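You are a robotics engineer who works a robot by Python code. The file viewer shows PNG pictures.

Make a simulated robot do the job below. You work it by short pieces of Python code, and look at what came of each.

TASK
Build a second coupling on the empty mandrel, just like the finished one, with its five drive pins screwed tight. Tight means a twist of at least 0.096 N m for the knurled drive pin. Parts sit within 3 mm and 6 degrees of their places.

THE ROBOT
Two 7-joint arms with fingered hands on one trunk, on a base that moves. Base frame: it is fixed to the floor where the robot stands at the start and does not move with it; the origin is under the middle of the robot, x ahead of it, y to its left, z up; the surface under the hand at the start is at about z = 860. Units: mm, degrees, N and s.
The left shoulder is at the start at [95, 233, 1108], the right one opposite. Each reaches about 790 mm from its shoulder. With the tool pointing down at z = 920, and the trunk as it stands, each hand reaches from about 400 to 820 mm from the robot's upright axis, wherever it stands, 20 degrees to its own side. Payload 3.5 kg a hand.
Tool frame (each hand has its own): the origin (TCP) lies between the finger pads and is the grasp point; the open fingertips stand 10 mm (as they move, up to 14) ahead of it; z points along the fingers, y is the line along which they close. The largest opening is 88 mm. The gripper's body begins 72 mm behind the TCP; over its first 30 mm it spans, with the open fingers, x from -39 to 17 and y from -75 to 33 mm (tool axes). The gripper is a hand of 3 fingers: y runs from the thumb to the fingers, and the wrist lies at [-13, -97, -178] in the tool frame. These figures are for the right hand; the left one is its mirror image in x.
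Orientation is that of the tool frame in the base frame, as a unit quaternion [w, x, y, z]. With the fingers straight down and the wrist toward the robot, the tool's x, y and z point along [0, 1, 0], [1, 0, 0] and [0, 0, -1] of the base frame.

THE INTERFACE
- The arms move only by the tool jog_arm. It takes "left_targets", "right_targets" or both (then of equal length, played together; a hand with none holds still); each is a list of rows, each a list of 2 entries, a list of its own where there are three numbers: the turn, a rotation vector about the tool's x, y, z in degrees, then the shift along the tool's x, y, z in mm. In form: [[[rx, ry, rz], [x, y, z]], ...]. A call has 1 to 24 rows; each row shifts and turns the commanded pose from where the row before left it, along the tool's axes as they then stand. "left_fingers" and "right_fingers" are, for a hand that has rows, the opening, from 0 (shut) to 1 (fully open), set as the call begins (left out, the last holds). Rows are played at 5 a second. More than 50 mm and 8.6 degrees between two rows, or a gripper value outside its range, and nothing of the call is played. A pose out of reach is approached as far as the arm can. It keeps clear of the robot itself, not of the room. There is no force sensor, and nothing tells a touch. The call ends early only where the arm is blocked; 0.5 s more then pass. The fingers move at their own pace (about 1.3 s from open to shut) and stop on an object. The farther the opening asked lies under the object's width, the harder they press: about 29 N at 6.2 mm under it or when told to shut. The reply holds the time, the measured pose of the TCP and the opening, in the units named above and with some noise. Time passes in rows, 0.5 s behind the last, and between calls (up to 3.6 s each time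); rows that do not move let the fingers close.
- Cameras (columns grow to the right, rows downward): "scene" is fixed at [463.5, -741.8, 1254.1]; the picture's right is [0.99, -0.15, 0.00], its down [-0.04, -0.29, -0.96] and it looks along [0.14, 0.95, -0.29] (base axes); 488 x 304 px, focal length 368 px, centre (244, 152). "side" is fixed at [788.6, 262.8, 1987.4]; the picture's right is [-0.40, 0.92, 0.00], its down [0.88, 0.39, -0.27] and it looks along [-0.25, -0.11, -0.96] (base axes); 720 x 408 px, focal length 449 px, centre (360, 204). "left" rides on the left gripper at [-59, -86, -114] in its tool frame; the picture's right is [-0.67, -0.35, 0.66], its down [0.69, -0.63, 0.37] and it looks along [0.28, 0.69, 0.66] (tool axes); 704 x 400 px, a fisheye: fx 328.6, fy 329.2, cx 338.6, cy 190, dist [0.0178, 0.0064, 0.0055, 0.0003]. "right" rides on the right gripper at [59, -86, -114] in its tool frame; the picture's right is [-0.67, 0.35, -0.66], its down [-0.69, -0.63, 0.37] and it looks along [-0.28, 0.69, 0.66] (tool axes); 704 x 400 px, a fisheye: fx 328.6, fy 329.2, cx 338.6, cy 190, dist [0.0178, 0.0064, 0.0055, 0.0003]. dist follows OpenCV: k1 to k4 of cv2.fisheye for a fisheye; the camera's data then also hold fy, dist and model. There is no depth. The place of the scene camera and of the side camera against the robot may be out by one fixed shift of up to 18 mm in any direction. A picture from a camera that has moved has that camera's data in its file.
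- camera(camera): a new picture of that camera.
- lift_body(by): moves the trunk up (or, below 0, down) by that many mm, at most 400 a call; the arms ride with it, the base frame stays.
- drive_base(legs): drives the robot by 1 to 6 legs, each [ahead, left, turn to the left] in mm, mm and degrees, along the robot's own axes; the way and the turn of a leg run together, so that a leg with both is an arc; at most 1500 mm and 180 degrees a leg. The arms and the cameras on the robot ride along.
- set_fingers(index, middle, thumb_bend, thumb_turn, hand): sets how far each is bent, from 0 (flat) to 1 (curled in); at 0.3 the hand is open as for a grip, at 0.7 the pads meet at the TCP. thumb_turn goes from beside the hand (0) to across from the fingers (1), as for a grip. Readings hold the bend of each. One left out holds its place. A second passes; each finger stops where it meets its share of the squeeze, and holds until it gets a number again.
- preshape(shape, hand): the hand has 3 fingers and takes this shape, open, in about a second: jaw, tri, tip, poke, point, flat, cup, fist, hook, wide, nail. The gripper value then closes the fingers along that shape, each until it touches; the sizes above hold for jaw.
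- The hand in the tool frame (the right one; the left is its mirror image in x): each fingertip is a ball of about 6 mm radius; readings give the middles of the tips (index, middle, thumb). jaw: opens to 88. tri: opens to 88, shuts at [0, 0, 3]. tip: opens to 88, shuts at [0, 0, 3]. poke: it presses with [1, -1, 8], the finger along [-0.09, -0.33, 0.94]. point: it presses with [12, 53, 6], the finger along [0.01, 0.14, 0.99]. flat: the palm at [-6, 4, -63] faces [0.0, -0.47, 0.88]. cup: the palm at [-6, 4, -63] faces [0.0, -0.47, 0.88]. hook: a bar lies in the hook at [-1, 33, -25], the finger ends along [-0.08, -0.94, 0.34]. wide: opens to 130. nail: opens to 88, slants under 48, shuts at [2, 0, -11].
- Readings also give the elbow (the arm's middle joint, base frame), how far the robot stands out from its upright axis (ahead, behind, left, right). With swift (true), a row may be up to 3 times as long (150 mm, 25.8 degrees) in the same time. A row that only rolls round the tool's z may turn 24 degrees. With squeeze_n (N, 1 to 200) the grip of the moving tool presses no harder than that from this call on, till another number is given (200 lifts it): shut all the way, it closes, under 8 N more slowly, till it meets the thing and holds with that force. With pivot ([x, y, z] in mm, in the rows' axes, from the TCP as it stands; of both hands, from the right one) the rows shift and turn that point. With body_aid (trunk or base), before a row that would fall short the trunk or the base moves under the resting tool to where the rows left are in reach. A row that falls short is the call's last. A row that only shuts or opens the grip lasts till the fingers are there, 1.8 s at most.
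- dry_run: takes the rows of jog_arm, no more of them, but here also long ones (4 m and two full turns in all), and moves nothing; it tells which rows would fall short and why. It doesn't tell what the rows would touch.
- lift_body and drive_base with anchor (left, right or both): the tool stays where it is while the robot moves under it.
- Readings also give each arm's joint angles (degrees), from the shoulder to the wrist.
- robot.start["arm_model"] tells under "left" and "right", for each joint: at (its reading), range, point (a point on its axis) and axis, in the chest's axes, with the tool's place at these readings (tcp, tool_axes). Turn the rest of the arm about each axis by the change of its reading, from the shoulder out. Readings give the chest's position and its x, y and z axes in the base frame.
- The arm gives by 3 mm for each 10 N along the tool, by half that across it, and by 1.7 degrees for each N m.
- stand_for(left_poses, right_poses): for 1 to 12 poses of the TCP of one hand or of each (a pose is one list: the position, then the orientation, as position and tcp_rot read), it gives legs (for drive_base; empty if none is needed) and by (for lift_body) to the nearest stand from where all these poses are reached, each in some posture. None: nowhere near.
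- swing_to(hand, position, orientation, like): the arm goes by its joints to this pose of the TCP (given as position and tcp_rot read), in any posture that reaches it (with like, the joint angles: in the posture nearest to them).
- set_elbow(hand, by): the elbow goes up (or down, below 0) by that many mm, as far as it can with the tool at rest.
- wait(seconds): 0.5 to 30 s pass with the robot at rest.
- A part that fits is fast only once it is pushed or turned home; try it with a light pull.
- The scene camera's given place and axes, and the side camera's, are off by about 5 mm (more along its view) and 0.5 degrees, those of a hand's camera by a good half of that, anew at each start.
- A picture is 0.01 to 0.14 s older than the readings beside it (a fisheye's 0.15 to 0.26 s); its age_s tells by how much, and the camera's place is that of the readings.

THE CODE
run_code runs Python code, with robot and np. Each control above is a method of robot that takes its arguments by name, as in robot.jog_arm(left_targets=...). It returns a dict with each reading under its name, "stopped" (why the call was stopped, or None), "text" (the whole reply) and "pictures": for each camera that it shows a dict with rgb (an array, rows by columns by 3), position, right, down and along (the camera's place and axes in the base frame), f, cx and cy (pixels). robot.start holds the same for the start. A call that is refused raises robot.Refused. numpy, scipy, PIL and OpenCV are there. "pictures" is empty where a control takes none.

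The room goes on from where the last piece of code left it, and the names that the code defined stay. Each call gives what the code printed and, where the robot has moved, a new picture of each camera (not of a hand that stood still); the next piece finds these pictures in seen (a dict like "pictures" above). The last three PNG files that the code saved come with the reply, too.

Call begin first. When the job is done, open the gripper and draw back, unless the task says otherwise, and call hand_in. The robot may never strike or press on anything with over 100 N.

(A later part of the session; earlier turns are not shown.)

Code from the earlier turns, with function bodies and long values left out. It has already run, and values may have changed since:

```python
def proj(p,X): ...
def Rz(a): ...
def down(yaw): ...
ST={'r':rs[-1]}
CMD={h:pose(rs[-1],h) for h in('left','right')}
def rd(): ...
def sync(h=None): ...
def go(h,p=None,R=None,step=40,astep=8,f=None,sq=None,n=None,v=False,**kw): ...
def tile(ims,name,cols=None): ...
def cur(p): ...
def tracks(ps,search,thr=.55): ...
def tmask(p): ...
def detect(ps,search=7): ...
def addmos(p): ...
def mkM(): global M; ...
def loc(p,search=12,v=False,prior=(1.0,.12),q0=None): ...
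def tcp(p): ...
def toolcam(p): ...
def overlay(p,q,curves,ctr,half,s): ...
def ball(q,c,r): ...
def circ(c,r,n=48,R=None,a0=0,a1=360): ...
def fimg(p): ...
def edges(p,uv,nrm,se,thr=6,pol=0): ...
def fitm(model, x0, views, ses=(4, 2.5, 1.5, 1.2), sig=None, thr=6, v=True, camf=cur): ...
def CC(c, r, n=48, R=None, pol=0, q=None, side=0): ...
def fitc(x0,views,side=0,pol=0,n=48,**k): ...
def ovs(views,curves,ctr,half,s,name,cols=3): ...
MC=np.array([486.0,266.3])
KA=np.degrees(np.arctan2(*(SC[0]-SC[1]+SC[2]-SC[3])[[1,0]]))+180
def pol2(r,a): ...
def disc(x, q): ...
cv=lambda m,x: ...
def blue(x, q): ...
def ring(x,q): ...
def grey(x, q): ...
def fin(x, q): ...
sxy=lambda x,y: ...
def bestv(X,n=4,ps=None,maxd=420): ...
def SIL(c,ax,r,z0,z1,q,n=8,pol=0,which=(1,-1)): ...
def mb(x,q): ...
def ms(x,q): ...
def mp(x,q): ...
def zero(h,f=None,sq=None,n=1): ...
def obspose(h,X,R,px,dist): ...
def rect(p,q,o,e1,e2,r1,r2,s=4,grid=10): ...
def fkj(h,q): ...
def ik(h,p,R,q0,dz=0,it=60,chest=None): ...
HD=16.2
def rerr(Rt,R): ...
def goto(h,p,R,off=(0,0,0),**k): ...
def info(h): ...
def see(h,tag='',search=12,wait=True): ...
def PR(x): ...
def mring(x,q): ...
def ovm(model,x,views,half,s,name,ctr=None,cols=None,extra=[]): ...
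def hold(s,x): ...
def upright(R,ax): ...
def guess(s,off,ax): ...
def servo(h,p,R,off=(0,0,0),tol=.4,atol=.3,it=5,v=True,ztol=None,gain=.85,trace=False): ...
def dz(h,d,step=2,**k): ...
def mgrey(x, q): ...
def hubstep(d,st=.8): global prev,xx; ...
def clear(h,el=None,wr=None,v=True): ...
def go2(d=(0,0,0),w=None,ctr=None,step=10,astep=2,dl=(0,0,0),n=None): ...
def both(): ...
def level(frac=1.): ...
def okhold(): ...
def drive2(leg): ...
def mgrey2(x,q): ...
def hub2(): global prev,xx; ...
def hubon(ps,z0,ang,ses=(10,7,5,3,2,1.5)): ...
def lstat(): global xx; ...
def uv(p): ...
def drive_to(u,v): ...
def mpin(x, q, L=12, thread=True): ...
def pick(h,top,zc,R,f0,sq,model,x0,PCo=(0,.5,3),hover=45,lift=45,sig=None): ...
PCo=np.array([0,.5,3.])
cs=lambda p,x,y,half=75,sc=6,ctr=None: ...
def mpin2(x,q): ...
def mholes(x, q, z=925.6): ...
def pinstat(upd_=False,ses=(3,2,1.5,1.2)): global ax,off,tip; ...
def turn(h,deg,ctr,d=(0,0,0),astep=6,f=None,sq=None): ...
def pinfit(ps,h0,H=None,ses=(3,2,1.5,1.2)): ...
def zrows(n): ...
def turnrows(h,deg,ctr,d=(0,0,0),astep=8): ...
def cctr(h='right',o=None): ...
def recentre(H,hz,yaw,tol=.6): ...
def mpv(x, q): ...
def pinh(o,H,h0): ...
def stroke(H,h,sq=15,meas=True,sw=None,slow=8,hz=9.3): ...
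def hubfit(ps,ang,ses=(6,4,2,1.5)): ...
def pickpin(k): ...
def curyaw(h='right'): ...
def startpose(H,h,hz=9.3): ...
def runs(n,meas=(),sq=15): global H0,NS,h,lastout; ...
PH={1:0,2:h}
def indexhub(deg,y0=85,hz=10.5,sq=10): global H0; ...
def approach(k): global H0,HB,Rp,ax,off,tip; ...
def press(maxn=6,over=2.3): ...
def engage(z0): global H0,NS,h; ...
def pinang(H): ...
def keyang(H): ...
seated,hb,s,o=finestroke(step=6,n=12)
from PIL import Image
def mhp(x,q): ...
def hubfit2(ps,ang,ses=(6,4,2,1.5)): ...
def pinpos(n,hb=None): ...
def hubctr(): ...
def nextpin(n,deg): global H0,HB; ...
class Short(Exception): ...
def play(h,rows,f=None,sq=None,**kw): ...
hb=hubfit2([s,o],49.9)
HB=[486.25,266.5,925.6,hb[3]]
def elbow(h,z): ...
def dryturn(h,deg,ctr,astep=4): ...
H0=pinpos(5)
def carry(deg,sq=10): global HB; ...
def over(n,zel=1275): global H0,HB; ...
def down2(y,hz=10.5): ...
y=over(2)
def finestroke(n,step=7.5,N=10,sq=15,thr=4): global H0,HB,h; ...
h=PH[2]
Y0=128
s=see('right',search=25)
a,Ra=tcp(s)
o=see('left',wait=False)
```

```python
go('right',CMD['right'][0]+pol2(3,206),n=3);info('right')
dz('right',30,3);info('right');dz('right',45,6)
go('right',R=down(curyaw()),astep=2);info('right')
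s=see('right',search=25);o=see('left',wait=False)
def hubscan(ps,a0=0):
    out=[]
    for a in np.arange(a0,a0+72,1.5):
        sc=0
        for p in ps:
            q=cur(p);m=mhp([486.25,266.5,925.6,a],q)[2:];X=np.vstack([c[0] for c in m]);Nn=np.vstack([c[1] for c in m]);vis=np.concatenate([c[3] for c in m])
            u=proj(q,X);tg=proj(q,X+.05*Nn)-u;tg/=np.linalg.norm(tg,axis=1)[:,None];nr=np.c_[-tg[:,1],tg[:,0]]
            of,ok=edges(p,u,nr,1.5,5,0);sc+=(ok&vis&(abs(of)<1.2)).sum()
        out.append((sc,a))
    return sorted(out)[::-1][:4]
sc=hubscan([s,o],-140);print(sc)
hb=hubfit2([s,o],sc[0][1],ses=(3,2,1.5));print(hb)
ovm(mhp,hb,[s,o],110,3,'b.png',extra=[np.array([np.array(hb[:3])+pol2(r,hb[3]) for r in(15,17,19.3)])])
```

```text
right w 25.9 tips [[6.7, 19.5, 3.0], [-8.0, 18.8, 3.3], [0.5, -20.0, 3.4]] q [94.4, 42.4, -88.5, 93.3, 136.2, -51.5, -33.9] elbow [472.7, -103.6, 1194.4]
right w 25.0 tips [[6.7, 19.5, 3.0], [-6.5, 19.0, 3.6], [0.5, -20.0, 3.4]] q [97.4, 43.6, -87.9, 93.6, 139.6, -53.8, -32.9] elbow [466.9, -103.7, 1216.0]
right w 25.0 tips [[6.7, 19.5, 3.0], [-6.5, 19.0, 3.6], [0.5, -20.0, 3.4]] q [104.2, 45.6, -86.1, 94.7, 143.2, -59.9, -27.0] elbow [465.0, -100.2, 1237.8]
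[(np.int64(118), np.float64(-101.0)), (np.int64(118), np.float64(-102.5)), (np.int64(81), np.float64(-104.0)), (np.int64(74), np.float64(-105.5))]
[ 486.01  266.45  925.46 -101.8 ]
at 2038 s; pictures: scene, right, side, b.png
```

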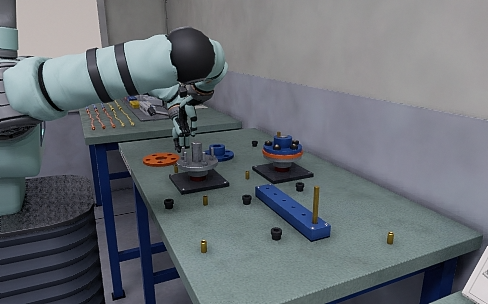

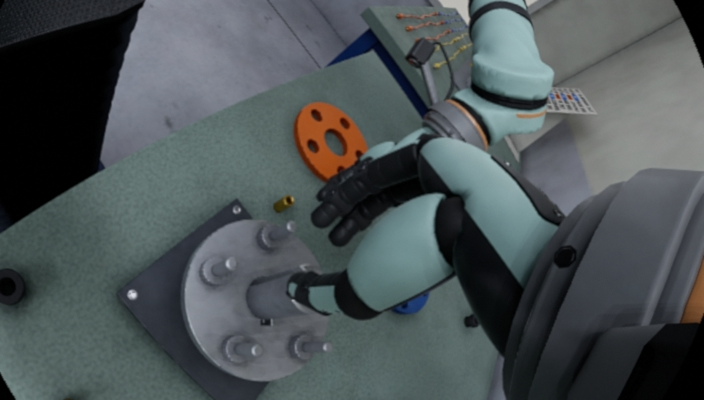

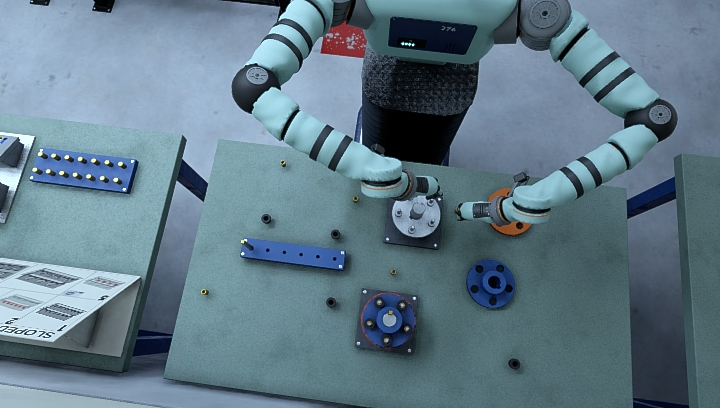

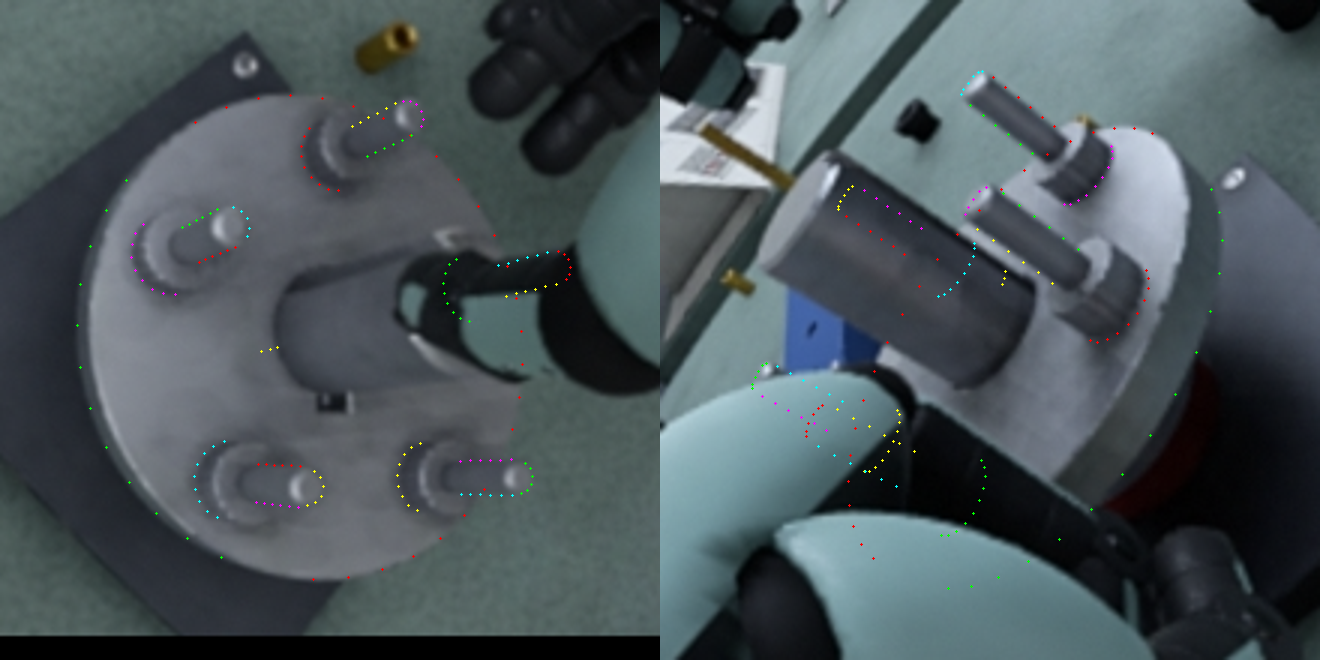

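```python
HB=[486.2,266.45,925.6,hb[3]+72];PH[2]=0.05
H0=pinpos(1);y=pinang(H0)-90;print(y)
goto('right',H0+[0,0,85],down(y),PCo,step=10,astep=4,f=.33);info('right')
elbow('right',1260)
s=see('right');go('right',CMD['right'][0]+(H0+[0,0,45]-(tcp(s)[0]+tcp(s)[1]@PCo)),step=6)
s=servo('right',H0+[0,0,45],down(y),PCo,tol=1,ztol=2,it=2);assert np.linalg.norm(s['e'])<3
down2(y);carry(-48);y=over(2,1245)
```

```text
60.19572288463155
right w 27.8 tips [[7.0, 19.6, 3.1], [-7.1, 19.7, 4.4], [-0.5, -21.8, 2.8]] q [141.0, 32.2, -124.3, 111.4, 82.5, -22.3, 82.7] elbow [378.0, -17.6, 1381.9]
right w 27.8 tips [[7.0, 19.6, 3.1], [-7.1, 19.7, 4.4], [-0.5, -21.8, 2.8]] q [112.1, 42.0, -89.4, 112.3, 88.1, -60.5, 77.4] elbow [459.7, -76.5, 1266.7]
servo right 1 e [-0.53  0.09  0.63] w [ 0.13 -0.17  0.1 ] n 90
servo right 3 e [ 0.44  0.43 -0.43] w [ 0.3   0.04 -0.2 ] n 89
right w 27.8 tips [[7.0, 19.6, 3.1], [-7.1, 19.7, 4.4], [-0.5, -21.8, 2.8]] q [102.8, 38.1, -92.6, 112.3, 72.9, -59.2, 83.7] elbow [471.1, -66.7, 1213.6]
right w 11.8 tips [[7.0, 12.0, 2.9], [-6.9, 11.6, 3.7], [0.2, -12.5, 1.3]] q [102.8, 38.1, -92.6, 112.3, 72.8, -59.3, 83.7] elbow [471.7, -67.5, 1214.1]
right w 10.4 tips [[6.9, 10.2, 3.3], [-7.5, 10.0, 3.1], [-0.1, -11.7, 3.3]] q [111.7, 22.3, -97.5, 98.6, 90.2, -89.6, 137.8] elbow [447.4, 17.2, 1235.0]
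right w 28.6 tips [[7.2, 20.2, 2.5], [-7.5, 21.1, 2.7], [-0.6, -20.9, 3.5]] q [107.2, 45.4, -93.4, 111.5, 95.1, -42.1, 35.6] elbow [466.6, -102.6, 1243.2]
hub [486.3  266.52 925.94 -77.26]
servo right 1 e [-0.65  0.52 -0.42] w [-0.16  0.14 -0.17] n 90
at 2068 s; pictures: scene, right, side, b.png
```

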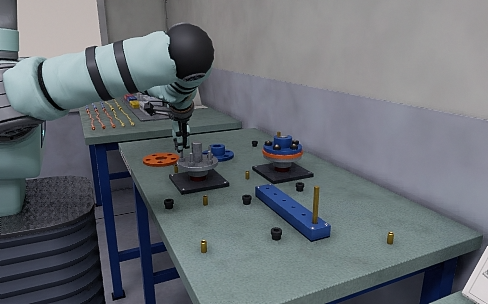

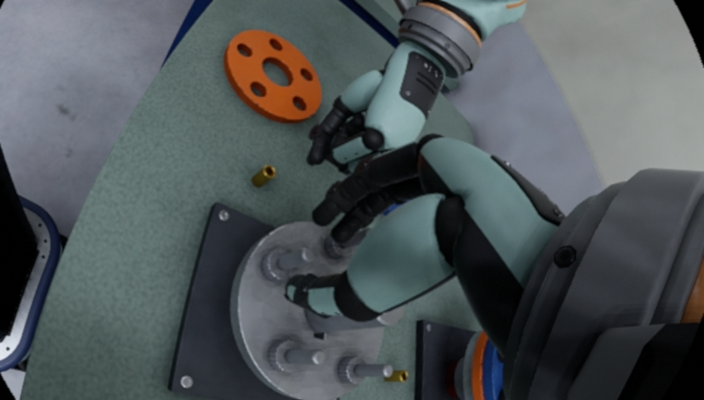

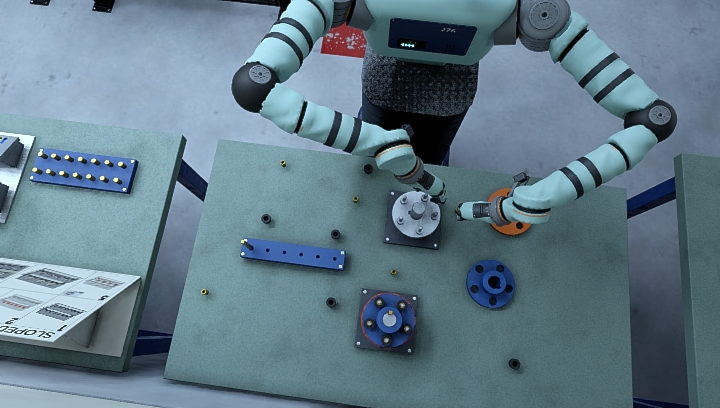

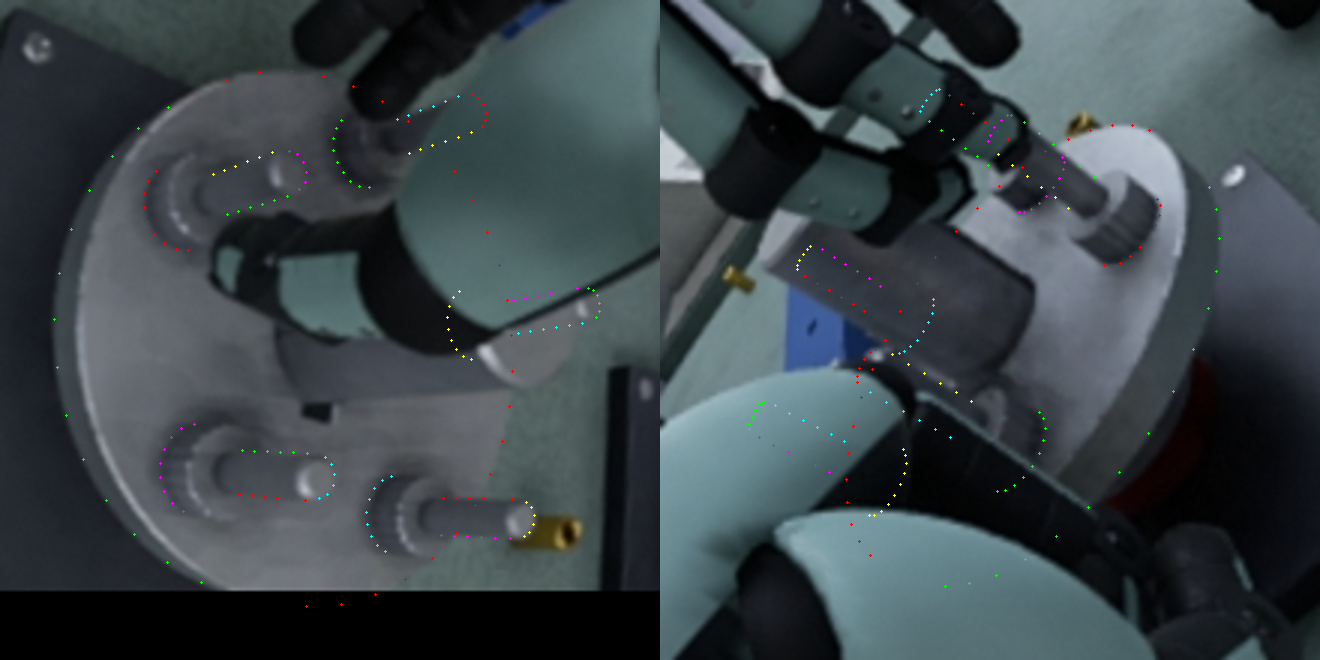

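```python
down2(y);carry(-73);y=over(3,1245);down2(y)
d=(KA-360)-HB[3];print(d)
carry(d*1.0-1.2)
dz('right',36,6)
s=see('right');o=see('left',wait=False);hb=hubfit2([s,o],KA-360);print(hb);HB[3]=hb[3]
ovm(mhp,hb,[s,o],110,3,'b.png',extra=[np.array([np.array(hb[:3])+pol2(r,hb[3]) for r in(15,17,19.3)])])
```

```text
servo right 3 e [ 0.38 -0.15  0.1 ] w [-0.1   0.02 -0.1 ] n 86
right w 28.6 tips [[7.2, 20.2, 2.5], [-7.5, 21.1, 2.7], [-0.6, -20.9, 3.5]] q [102.6, 43.8, -94.7, 111.0, 86.3, -40.2, 39.9] elbow [470.6, -98.8, 1220.7]
right w 10.7 tips [[7.0, 12.1, 3.3], [-6.9, 12.5, 4.2], [0.1, -12.2, 2.5]] q [102.6, 43.8, -94.7, 111.0, 86.3, -40.2, 39.8] elbow [470.6, -98.8, 1220.7]
right w 11.6 tips [[6.4, 10.7, 2.6], [-7.0, 11.0, 3.0], [0.1, -12.2, 2.5]] q [112.8, 21.8, -99.3, 98.5, 89.9, -88.0, 138.9] elbow [441.1, 20.1, 1245.9]
right w 28.7 tips [[7.1, 21.0, 3.4], [-6.7, 19.4, 2.6], [0.3, -21.9, 2.4]] q [107.5, 44.9, -95.2, 110.6, 94.9, -39.3, 34.2] elbow [465.9, -97.8, 1249.2]
hub [ 486.5   266.46  925.77 -150.02]
servo right 3 e [-0.67  0.71 -0.89] w [-0.27 -0.17  0.2 ] n 91
servo right 2 e [ 0.48 -0.6  -0.65] w [-0.02  0.15 -0.14] n 88
right w 28.7 tips [[7.1, 21.0, 3.4], [-6.7, 19.4, 2.6], [0.3, -21.9, 2.4]] q [103.7, 43.0, -96.9, 110.6, 84.7, -38.5, 41.7] elbow [467.4, -96.0, 1229.8]
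-13.761493874206792
right w 11.3 tips [[6.5, 10.4, 3.3], [-6.6, 11.8, 3.7], [0.5, -12.8, 2.5]] q [103.7, 43.0, -96.9, 110.6, 84.6, -38.5, 41.7] elbow [467.4, -96.0, 1229.8]
right w 11.0 tips [[6.5, 9.6, 2.8], [-7.9, 11.4, 3.1], [-0.9, -13.0, 2.2]] q [106.5, 40.6, -96.9, 113.0, 73.8, -48.1, 72.2] elbow [469.5, -75.4, 1228.2]
[ 486.3   266.55  925.88 -161.71]
at 2105 s; pictures: scene, right, side, b.png
```

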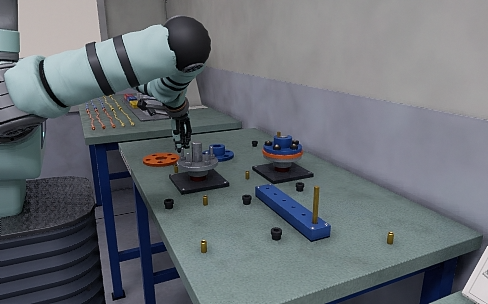

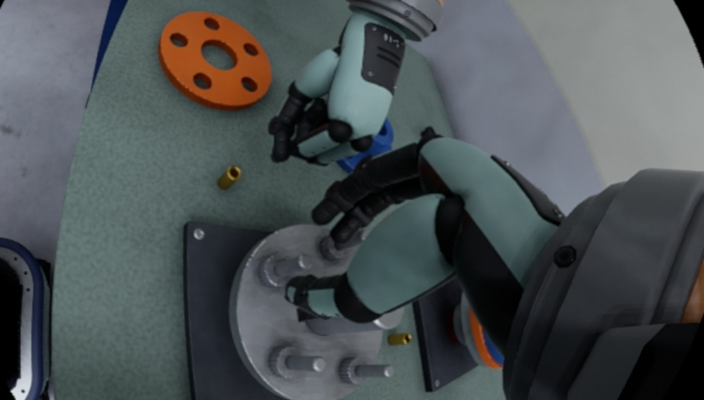

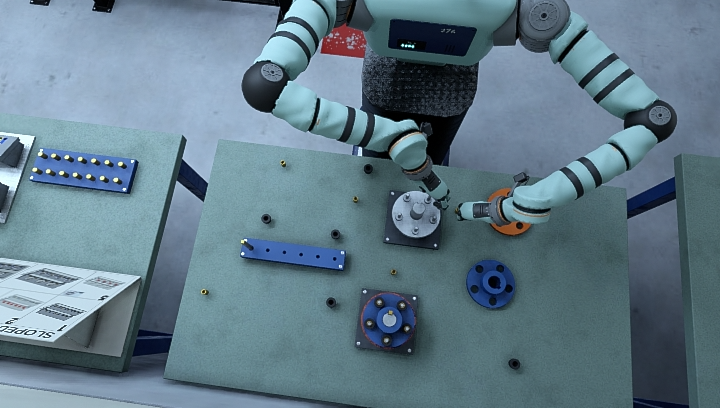

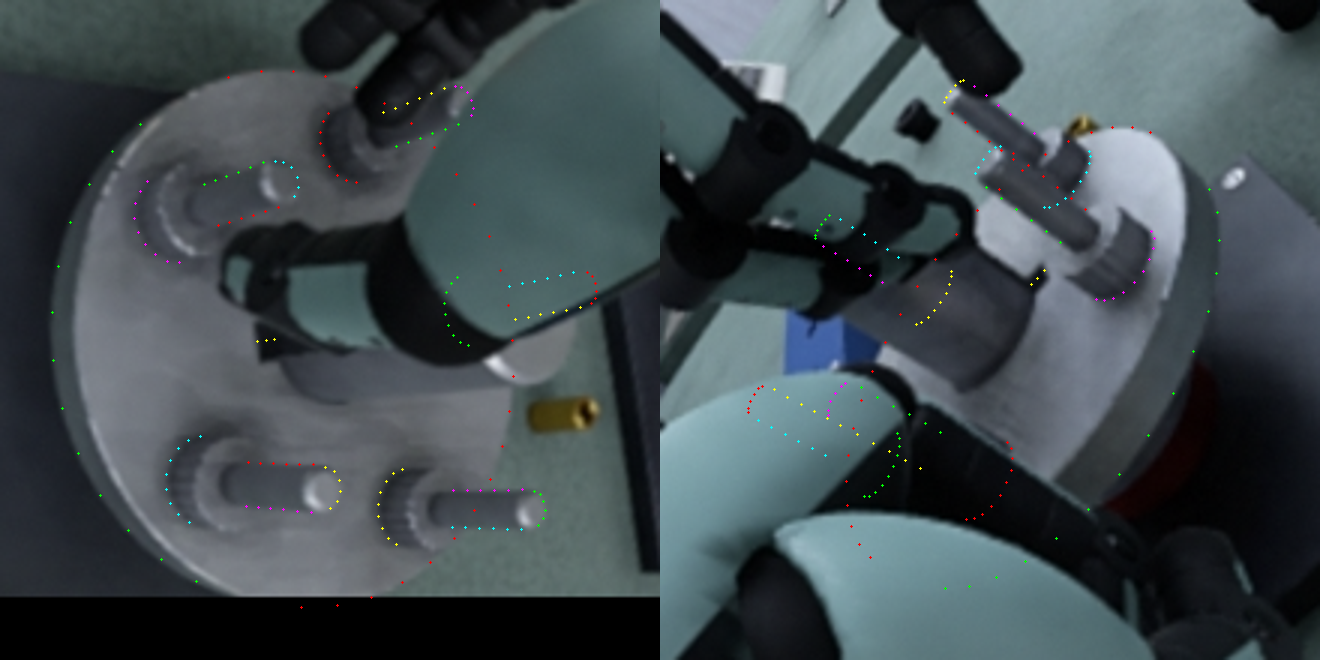

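```python
dz('right',30,6)
X=np.array([*MC,945])+pol2(15,KA);R=down(55)
p=obspose('right',X,R,(235,275),135);print(p)
```

```text
(array([516.26, 276.01, 948.17]), array([ 0.41,  0.17, -0.9 ]))
at 2106 s; pictures: scene, right, side
```

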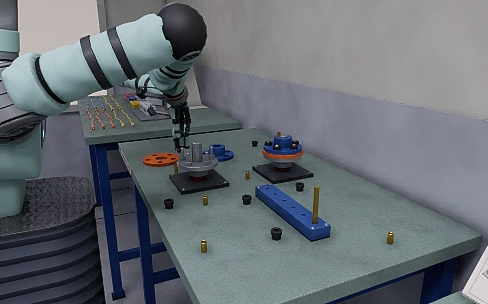

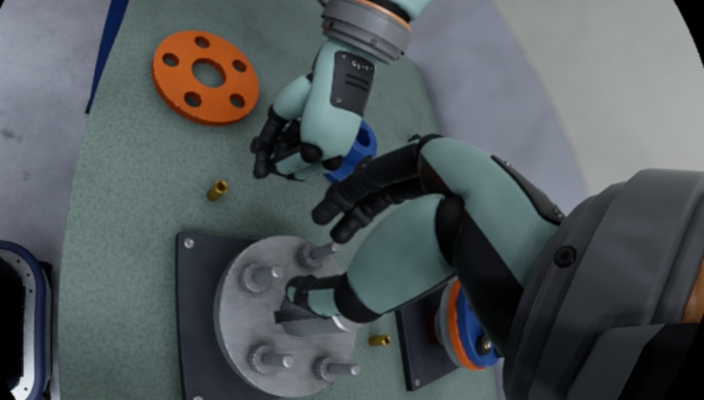

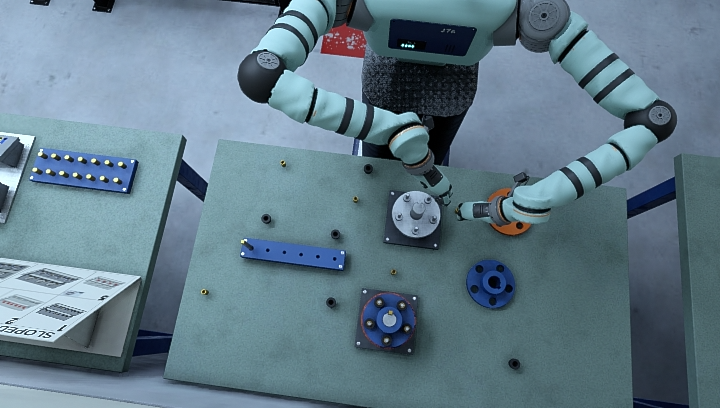

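```python
er=pol2(1,KA);et=pol2(1,KA+90);MC3=np.array([486.2,266.45,0])
go('right',[CMD['right'][0][0],CMD['right'][0][1],1006],step=10)
V=[]
for d in (55,25):
    go('right',MC3-er*d+[0,0,1005],down(50.6),step=12,astep=5);V.append(see('right'))
ims=[]
for s in V:
    for z in (925.6,981):
        ims.append(rect(s,cur(s),MC3+[0,0,z],et,er,(-18,18),(-4,32),s=12,grid=4))
tile(ims,'a.png',4)
Image.fromarray(V[0]['rgb']).resize((1408,800)).save('b.png')
```

```text
at 2110 s; pictures: scene, right, side, a.png, b.png
```

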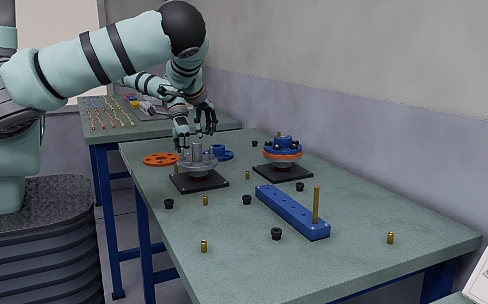

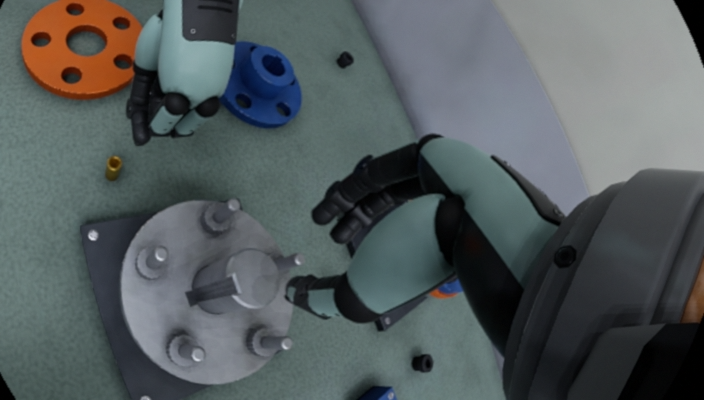

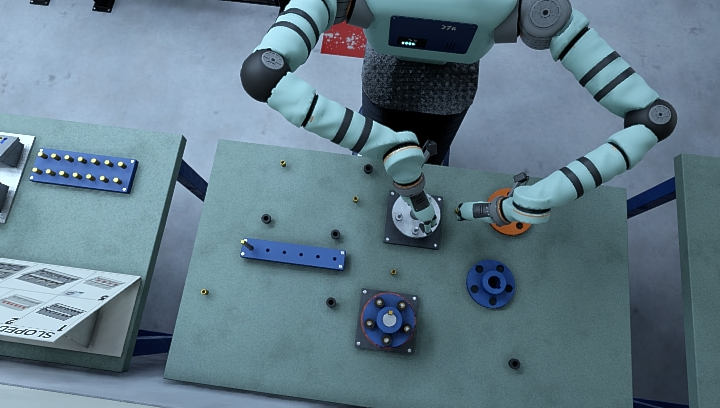

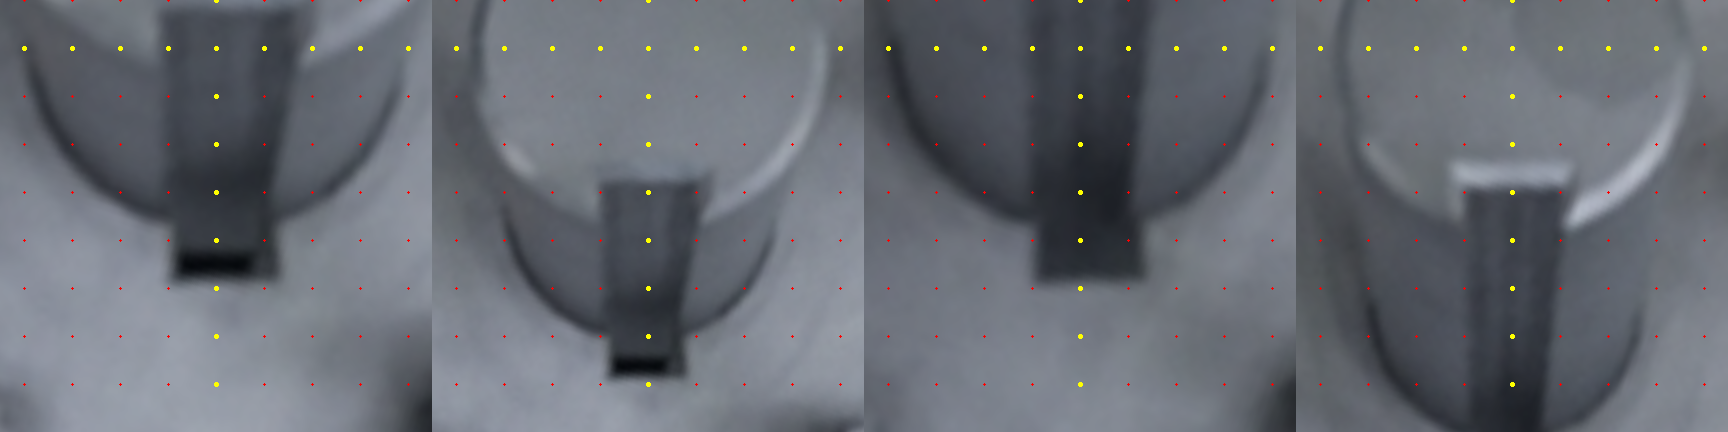

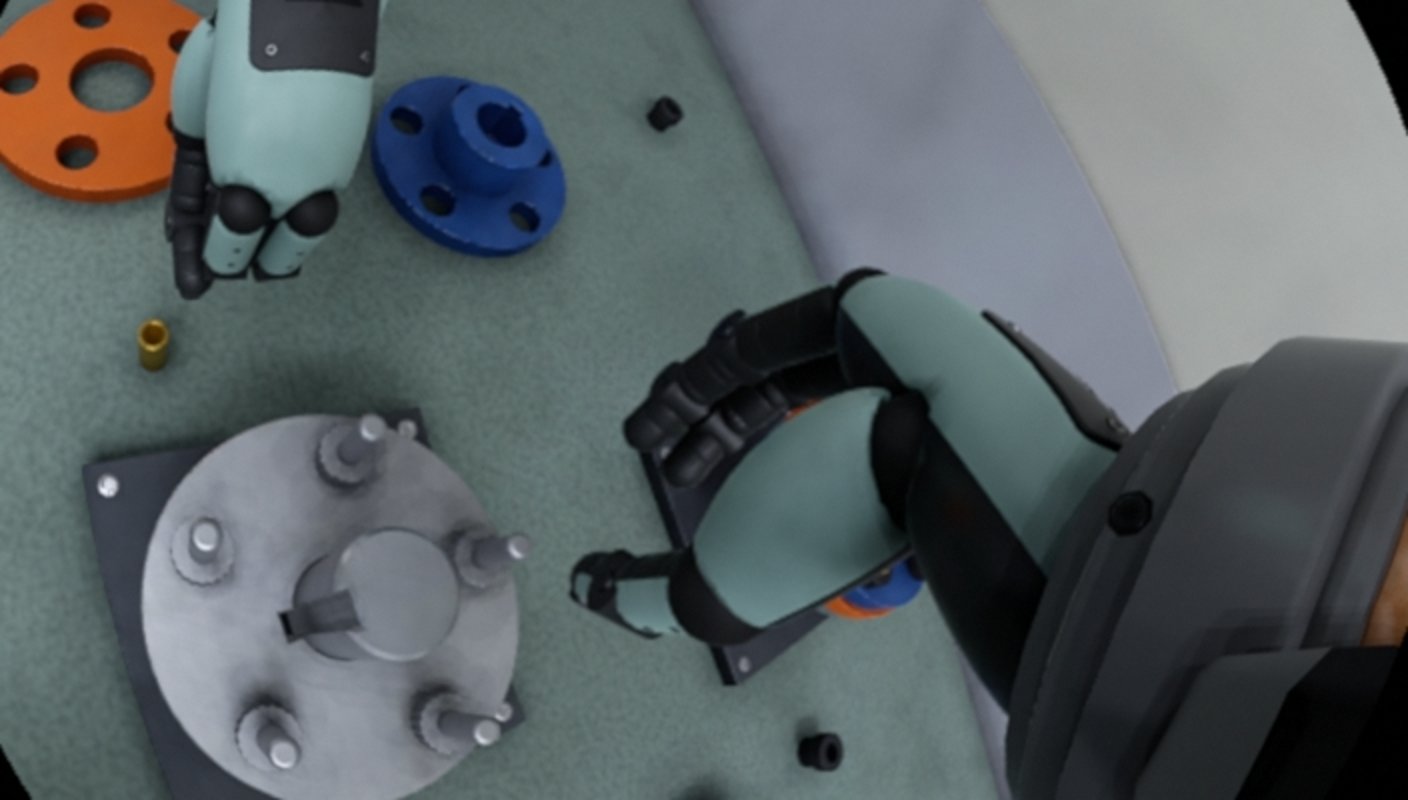

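```python
H0=pinpos(3);y=pinang(H0)-90
goto('right',H0+[0,0,78],down(y),PCo,step=10,astep=4);info('right')
if ST['r']['right_elbow'][2]>1290:elbow('right',1260)
s=see('right');go('right',CMD['right'][0]+(H0+[0,0,45]-(tcp(s)[0]+tcp(s)[1]@PCo)),step=6)
s=servo('right',H0+[0,0,45],down(y),PCo,tol=1,ztol=2,it=2);assert np.linalg.norm(s['e'])<3
down2(y)
def hubang(a=None):
    s=see('right');o=see('left',wait=False);hb=hubfit2([s,o],HB[3] if a is None else a,ses=(4,2,1.5));HB[3]=hb[3];return hb[3]
print(hubang());zero('right',0,10,n=4)
for i in range(4):
    a=hubang();e=(KA-360+.3)-a;print(a,e)
    if abs(e)<.5:break
    turn('right',e*.9,hubctr(),astep=.7)
zero('right',.2,10,n=3);zero('right',.33,10,n=3);print(hubang())
```

```text
right w 28.5 tips [[8.4, 20.9, 3.0], [-7.2, 19.8, 2.8], [-0.2, -22.0, 3.1]] q [111.9, 43.7, -93.6, 111.4, 90.6, -48.5, 57.8] elbow [456.1, -88.2, 1270.3]
servo right 2 e [-0.47  0.22  0.11] w [-0.13 -0.06  0.21] n 87
servo right 3 e [0.13 0.15 0.37] w [0.13 0.18 0.11] n 89
right w 28.5 tips [[8.4, 20.9, 3.0], [-7.2, 19.8, 2.8], [-0.2, -22.0, 3.1]] q [103.1, 40.7, -95.4, 111.9, 74.7, -47.3, 65.5] elbow [469.3, -83.6, 1221.5]
-161.77882536361287
-161.62744868030308 -1.8497784879893686
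-161.79208403475943 -1.6851431335330176
-162.54073407510992 -0.9364930931825199
-162.8614396583324 -0.6157875099600574
-163.12658805012964
at 2135 s; pictures: scene, right, side
```

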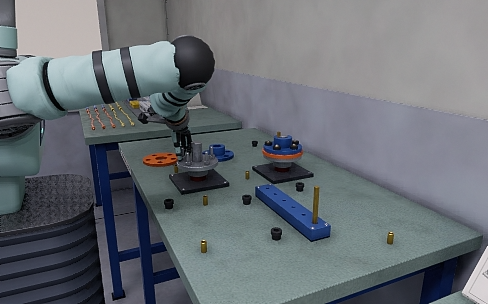

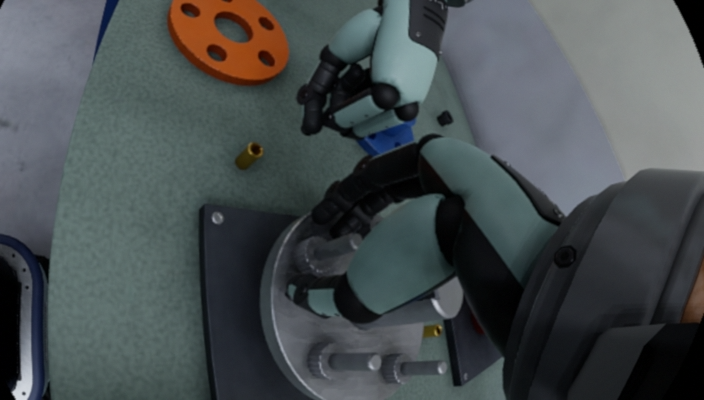

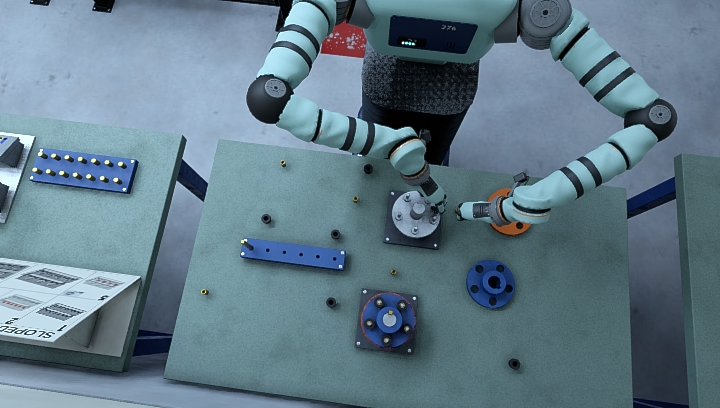

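```python
dz('right',36,6);dz('right',50,12);rd();sync('right')
KP=np.array([721.6,-76.1,968.4])
goto('right',[KP[0],KP[1],1030],down(HD),PCo,step=25,astep=5,f=.3);info('right');clear('right')
goto('right',[KP[0],KP[1],1000],down(HD),PCo,step=10)
s1=see('right')
goto('right',[KP[0]+25,KP[1]-35,1000],down(HD+25),PCo,step=10,astep=5)
s2=see('right')
def BOXE(c,R,w,d,z0,z1,q,n=10):
    # visible vertical silhouette/crease edges of a box; c = reference point, R axes
    out=[];cam=R.T@(q['position']-c)
    for sx in(1,-1):
        for sy in(1,-1):
            fx=sx*cam[0]>w/2;fy=sy*cam[1]>d/2
            X=c+R@np.array([sx*w/2,sy*d/2,0])+np.linspace(z0,z1,n)[:,None]*R[:,2]
            out.append((X,np.tile(R[:,2],(n,1)),0,np.full(n,bool(fx or fy))))
    return out
def RECT(c,R,w,d,z,q,n=4,far=True):
    out=[];cam=R.T@(q['position']-c);t=np.linspace(-.3,.3,n)[:,None]
    for nv,tv,hw,L in(([1,0,0],[0,1,0],w/2,d),([-1,0,0],[0,1,0],w/2,d),([0,1,0],[1,0,0],d/2,w),([0,-1,0],[1,0,0],d/2,w)):
        nv=np.array(nv,float);tv=np.array(tv,float);facing=nv@cam>hw
        X=c+(nv*hw+t*L*tv+[0,0,z])@R.T
        out.append((X,np.tile(R@tv,(n,1)),0,np.full(n,bool(facing!=far))))
    return out
def mkeytop(x,q):  # top centre, tilt, yaw, w, d
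    R=PR(x)@Rz(x[5]);c=np.array(x[:3])
    return BOXE(c,R,x[6],x[7],-75,-4,q,14)+RECT(c,R,x[6]-.5,x[7]-.5,0,q)
xk=fitm(mkeytop,[*KP,0,0,HD,8,8],[s1,s2],ses=(3,2,1.5,1.2),sig=[2,2,2,1,1,5,.5,.5],thr=4)
ovm(mkeytop,xk,[s1,s2],60,6,'a.png',ctr=KP-[0,0,35])
```

```text
right w 27.3 tips [[8.0, 18.9, 3.2], [-7.8, 19.3, 3.4], [0.5, -20.2, 1.6]] q [103.2, 81.2, -99.5, 88.5, 101.9, -53.2, 48.3] elbow [397.5, -275.9, 1262.5]
right elbow [ 397.5 -275.9 1262.5] clear [(178, 'cam', 'key'), (210, 'fore', 'key'), (234, 'upper', 'table'), (240, 'cam', 'table')]
fit [720.84 -76.01 970.18   0.1   -0.22  18.33   7.4    7.82] n 85 med 0.1 sd [0.11 0.05 0.22 0.09 0.18 0.75 0.14 0.07]
at 2147 s; pictures: scene, right, side, a.png
```

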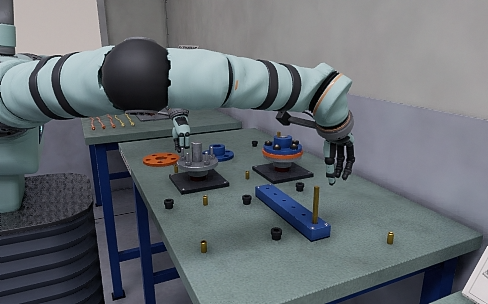

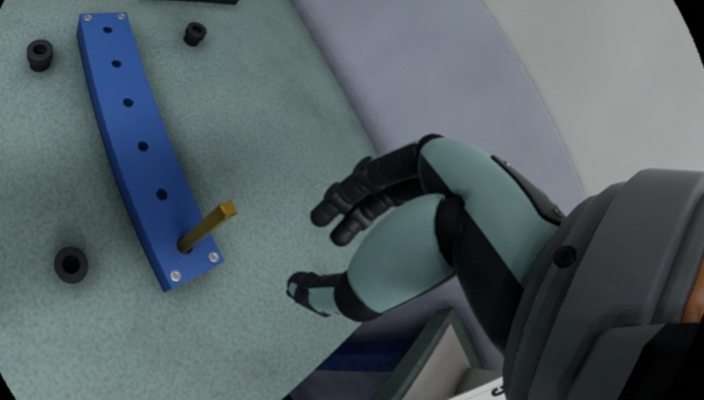

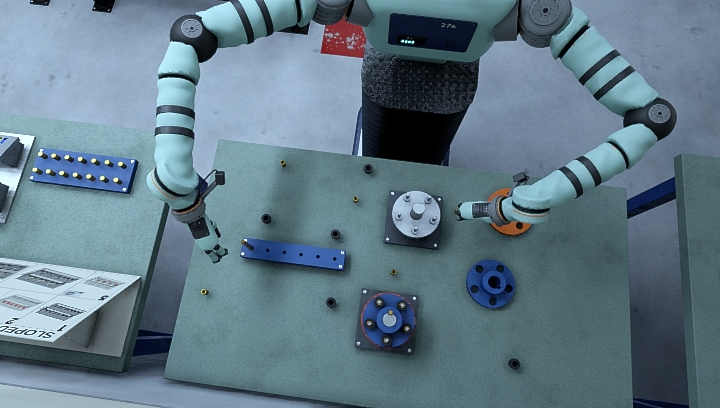

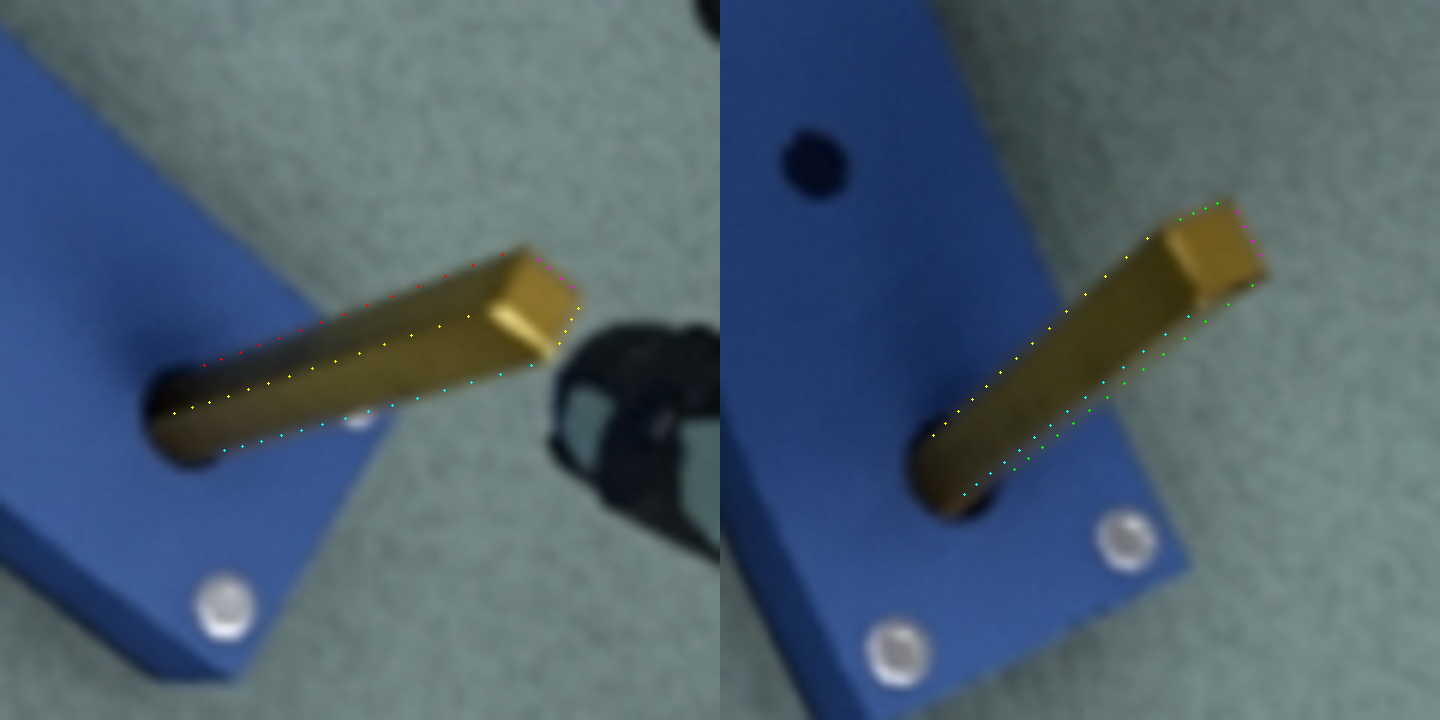

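```python
goto('right',[KP[0]+60,KP[1]+22,1003],down(HD-8),PCo,step=12,astep=5);clear('right')
s3=see('right')
xk=fitm(mkeytop,[721.2,-76.05,969,0,0,HD+1,7.7,7.8],[s1,s2,s3],ses=(2.5,1.5,1.2,1),sig=[2,2,2,1,1,5,.5,.5],thr=4)
ovm(mkeytop,xk,[s1,s2,s3],50,6,'a.png',ctr=KP-[0,0,25])
e1=pol2(1,xk[5]);e2=pol2(1,xk[5]+90)
tile([rect(s,cur(s),xk[:3],e1,e2,(-9,9),(-9,9),s=24,grid=4) for s in(s1,s2,s3)],'b.png',3)
```

```text
right elbow [ 437.  -218.2 1253.2] clear [(141, 'cam', 'key'), (169, 'fore', 'key'), (214, 'cam', 'table'), (240, 'upper', 'table')]
fit [720.93 -75.96 969.76   0.04  -0.38  18.07   7.66   7.79] n 120 med 0.14 sd [0.08 0.06 0.2  0.09 0.13 0.65 0.08 0.07]
at 2149 s; pictures: scene, right, side, a.png, b.png
```

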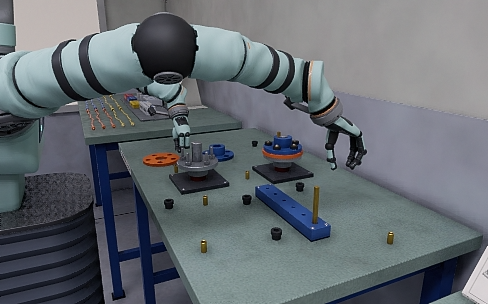

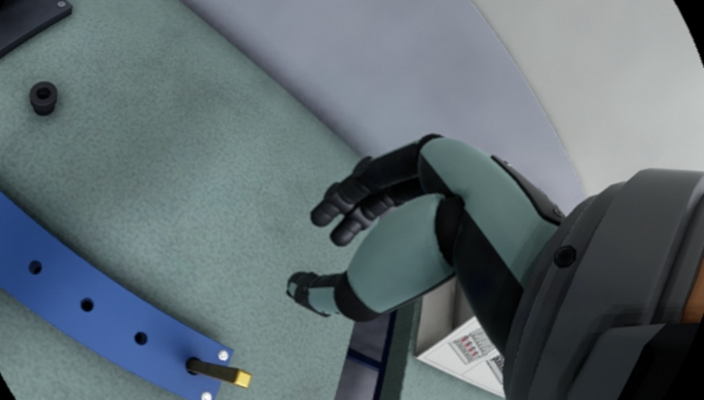

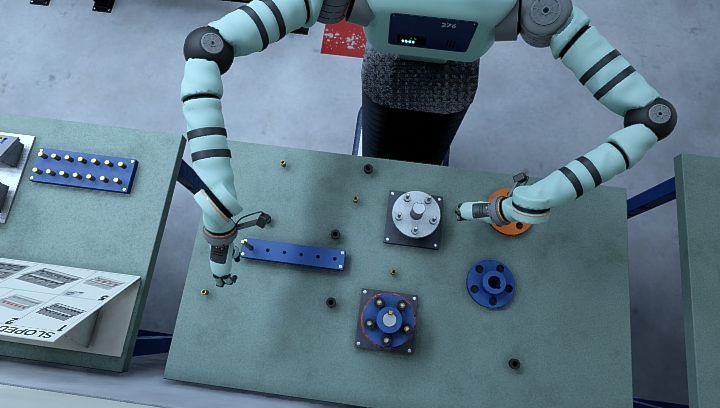

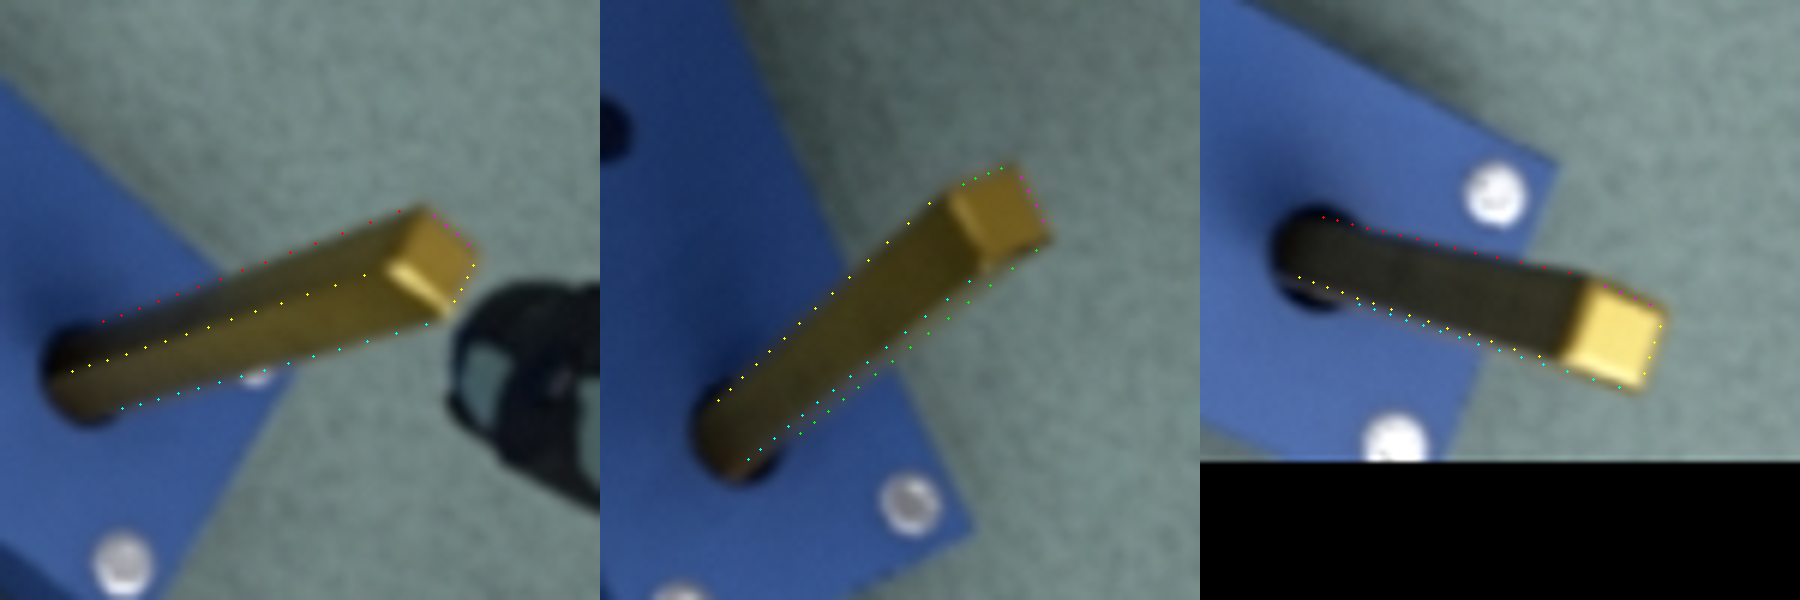

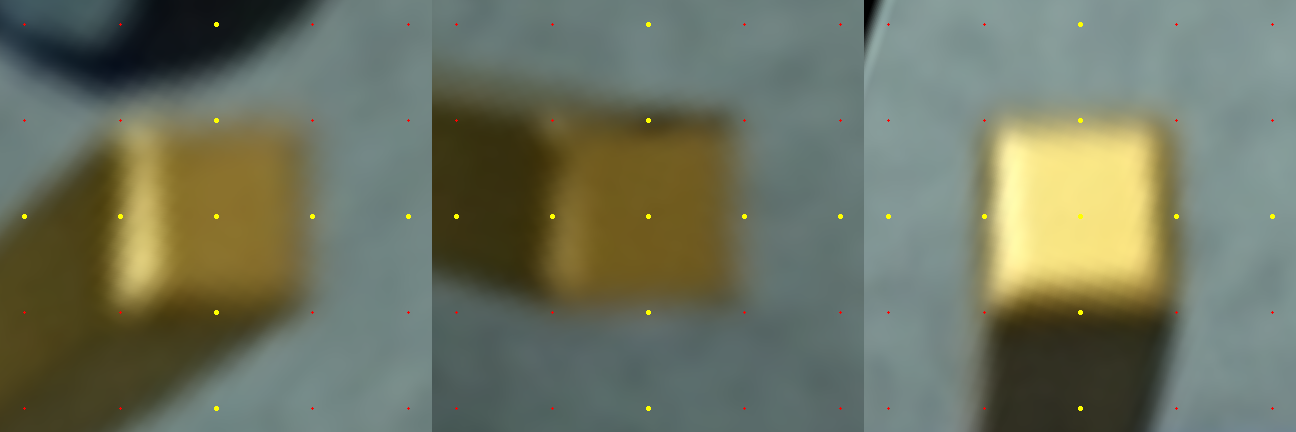

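```python
KP=np.array([720.95,-76.0,969.5]);Rk=down(17)
goto('right',KP+[0,0,28],Rk,PCo,step=12,astep=4,f=.25)
s=servo('right',KP+[0,0,25],Rk,PCo,tol=.8,ztol=1.5,it=3)
go('right',CMD['right'][0]+s['e']*[.7,.7,1]+[0,0,-32],step=4)
s0=servo('right',KP+[0,0,-7],Rk,PCo,tol=.6,ztol=.7,it=4,gain=.7);info('right')
zero('right',0,9,n=6);info('right')
s1=see('right')
def mkeymid(x,q,z0=-75,z1=-16):
    R=PR(x)@Rz(x[5]);return BOXE(np.array(x[:3]),R,7.8,7.8,z0,z1,q,16)
xk=fitm(mkeymid,[*KP,0,0,17],[s1],ses=(3,2,1.5),sig=[1,1,.1,1,1,5],thr=4)
ovm(mkeymid,xk,[s0,s1],70,5,'a.png',ctr=KP-[0,0,30])
```

```text
servo right 2 e [-0.01  0.35  0.52] w [0.07 0.01 0.26] n 179
servo right 4 e [ 0.26 -0.13 -0.07] w [ 0.21  0.1  -0.16] n 145
right w 21.0 tips [[6.4, 17.8, 3.2], [-8.1, 17.4, 4.2], [-0.2, -18.2, 2.8]] q [98.6, 78.1, -106.6, 89.0, 92.5, -40.8, 50.7] elbow [407.4, -269.5, 1252.9]
right w 1.7 tips [[7.9, 7.4, 3.2], [-6.4, 2.7, 2.4], [0.2, -4.2, 1.2]] q [98.6, 78.1, -106.6, 89.0, 92.4, -40.7, 50.7] elbow [407.4, -269.5, 1252.9]
fit [723.71 -73.56 969.5   -1.85  -0.34  22.01] n 44 med 0.08 sd [1.59 0.38 0.12 0.34 1.32 0.68]
at 2164 s; pictures: scene, right, side, a.png
```

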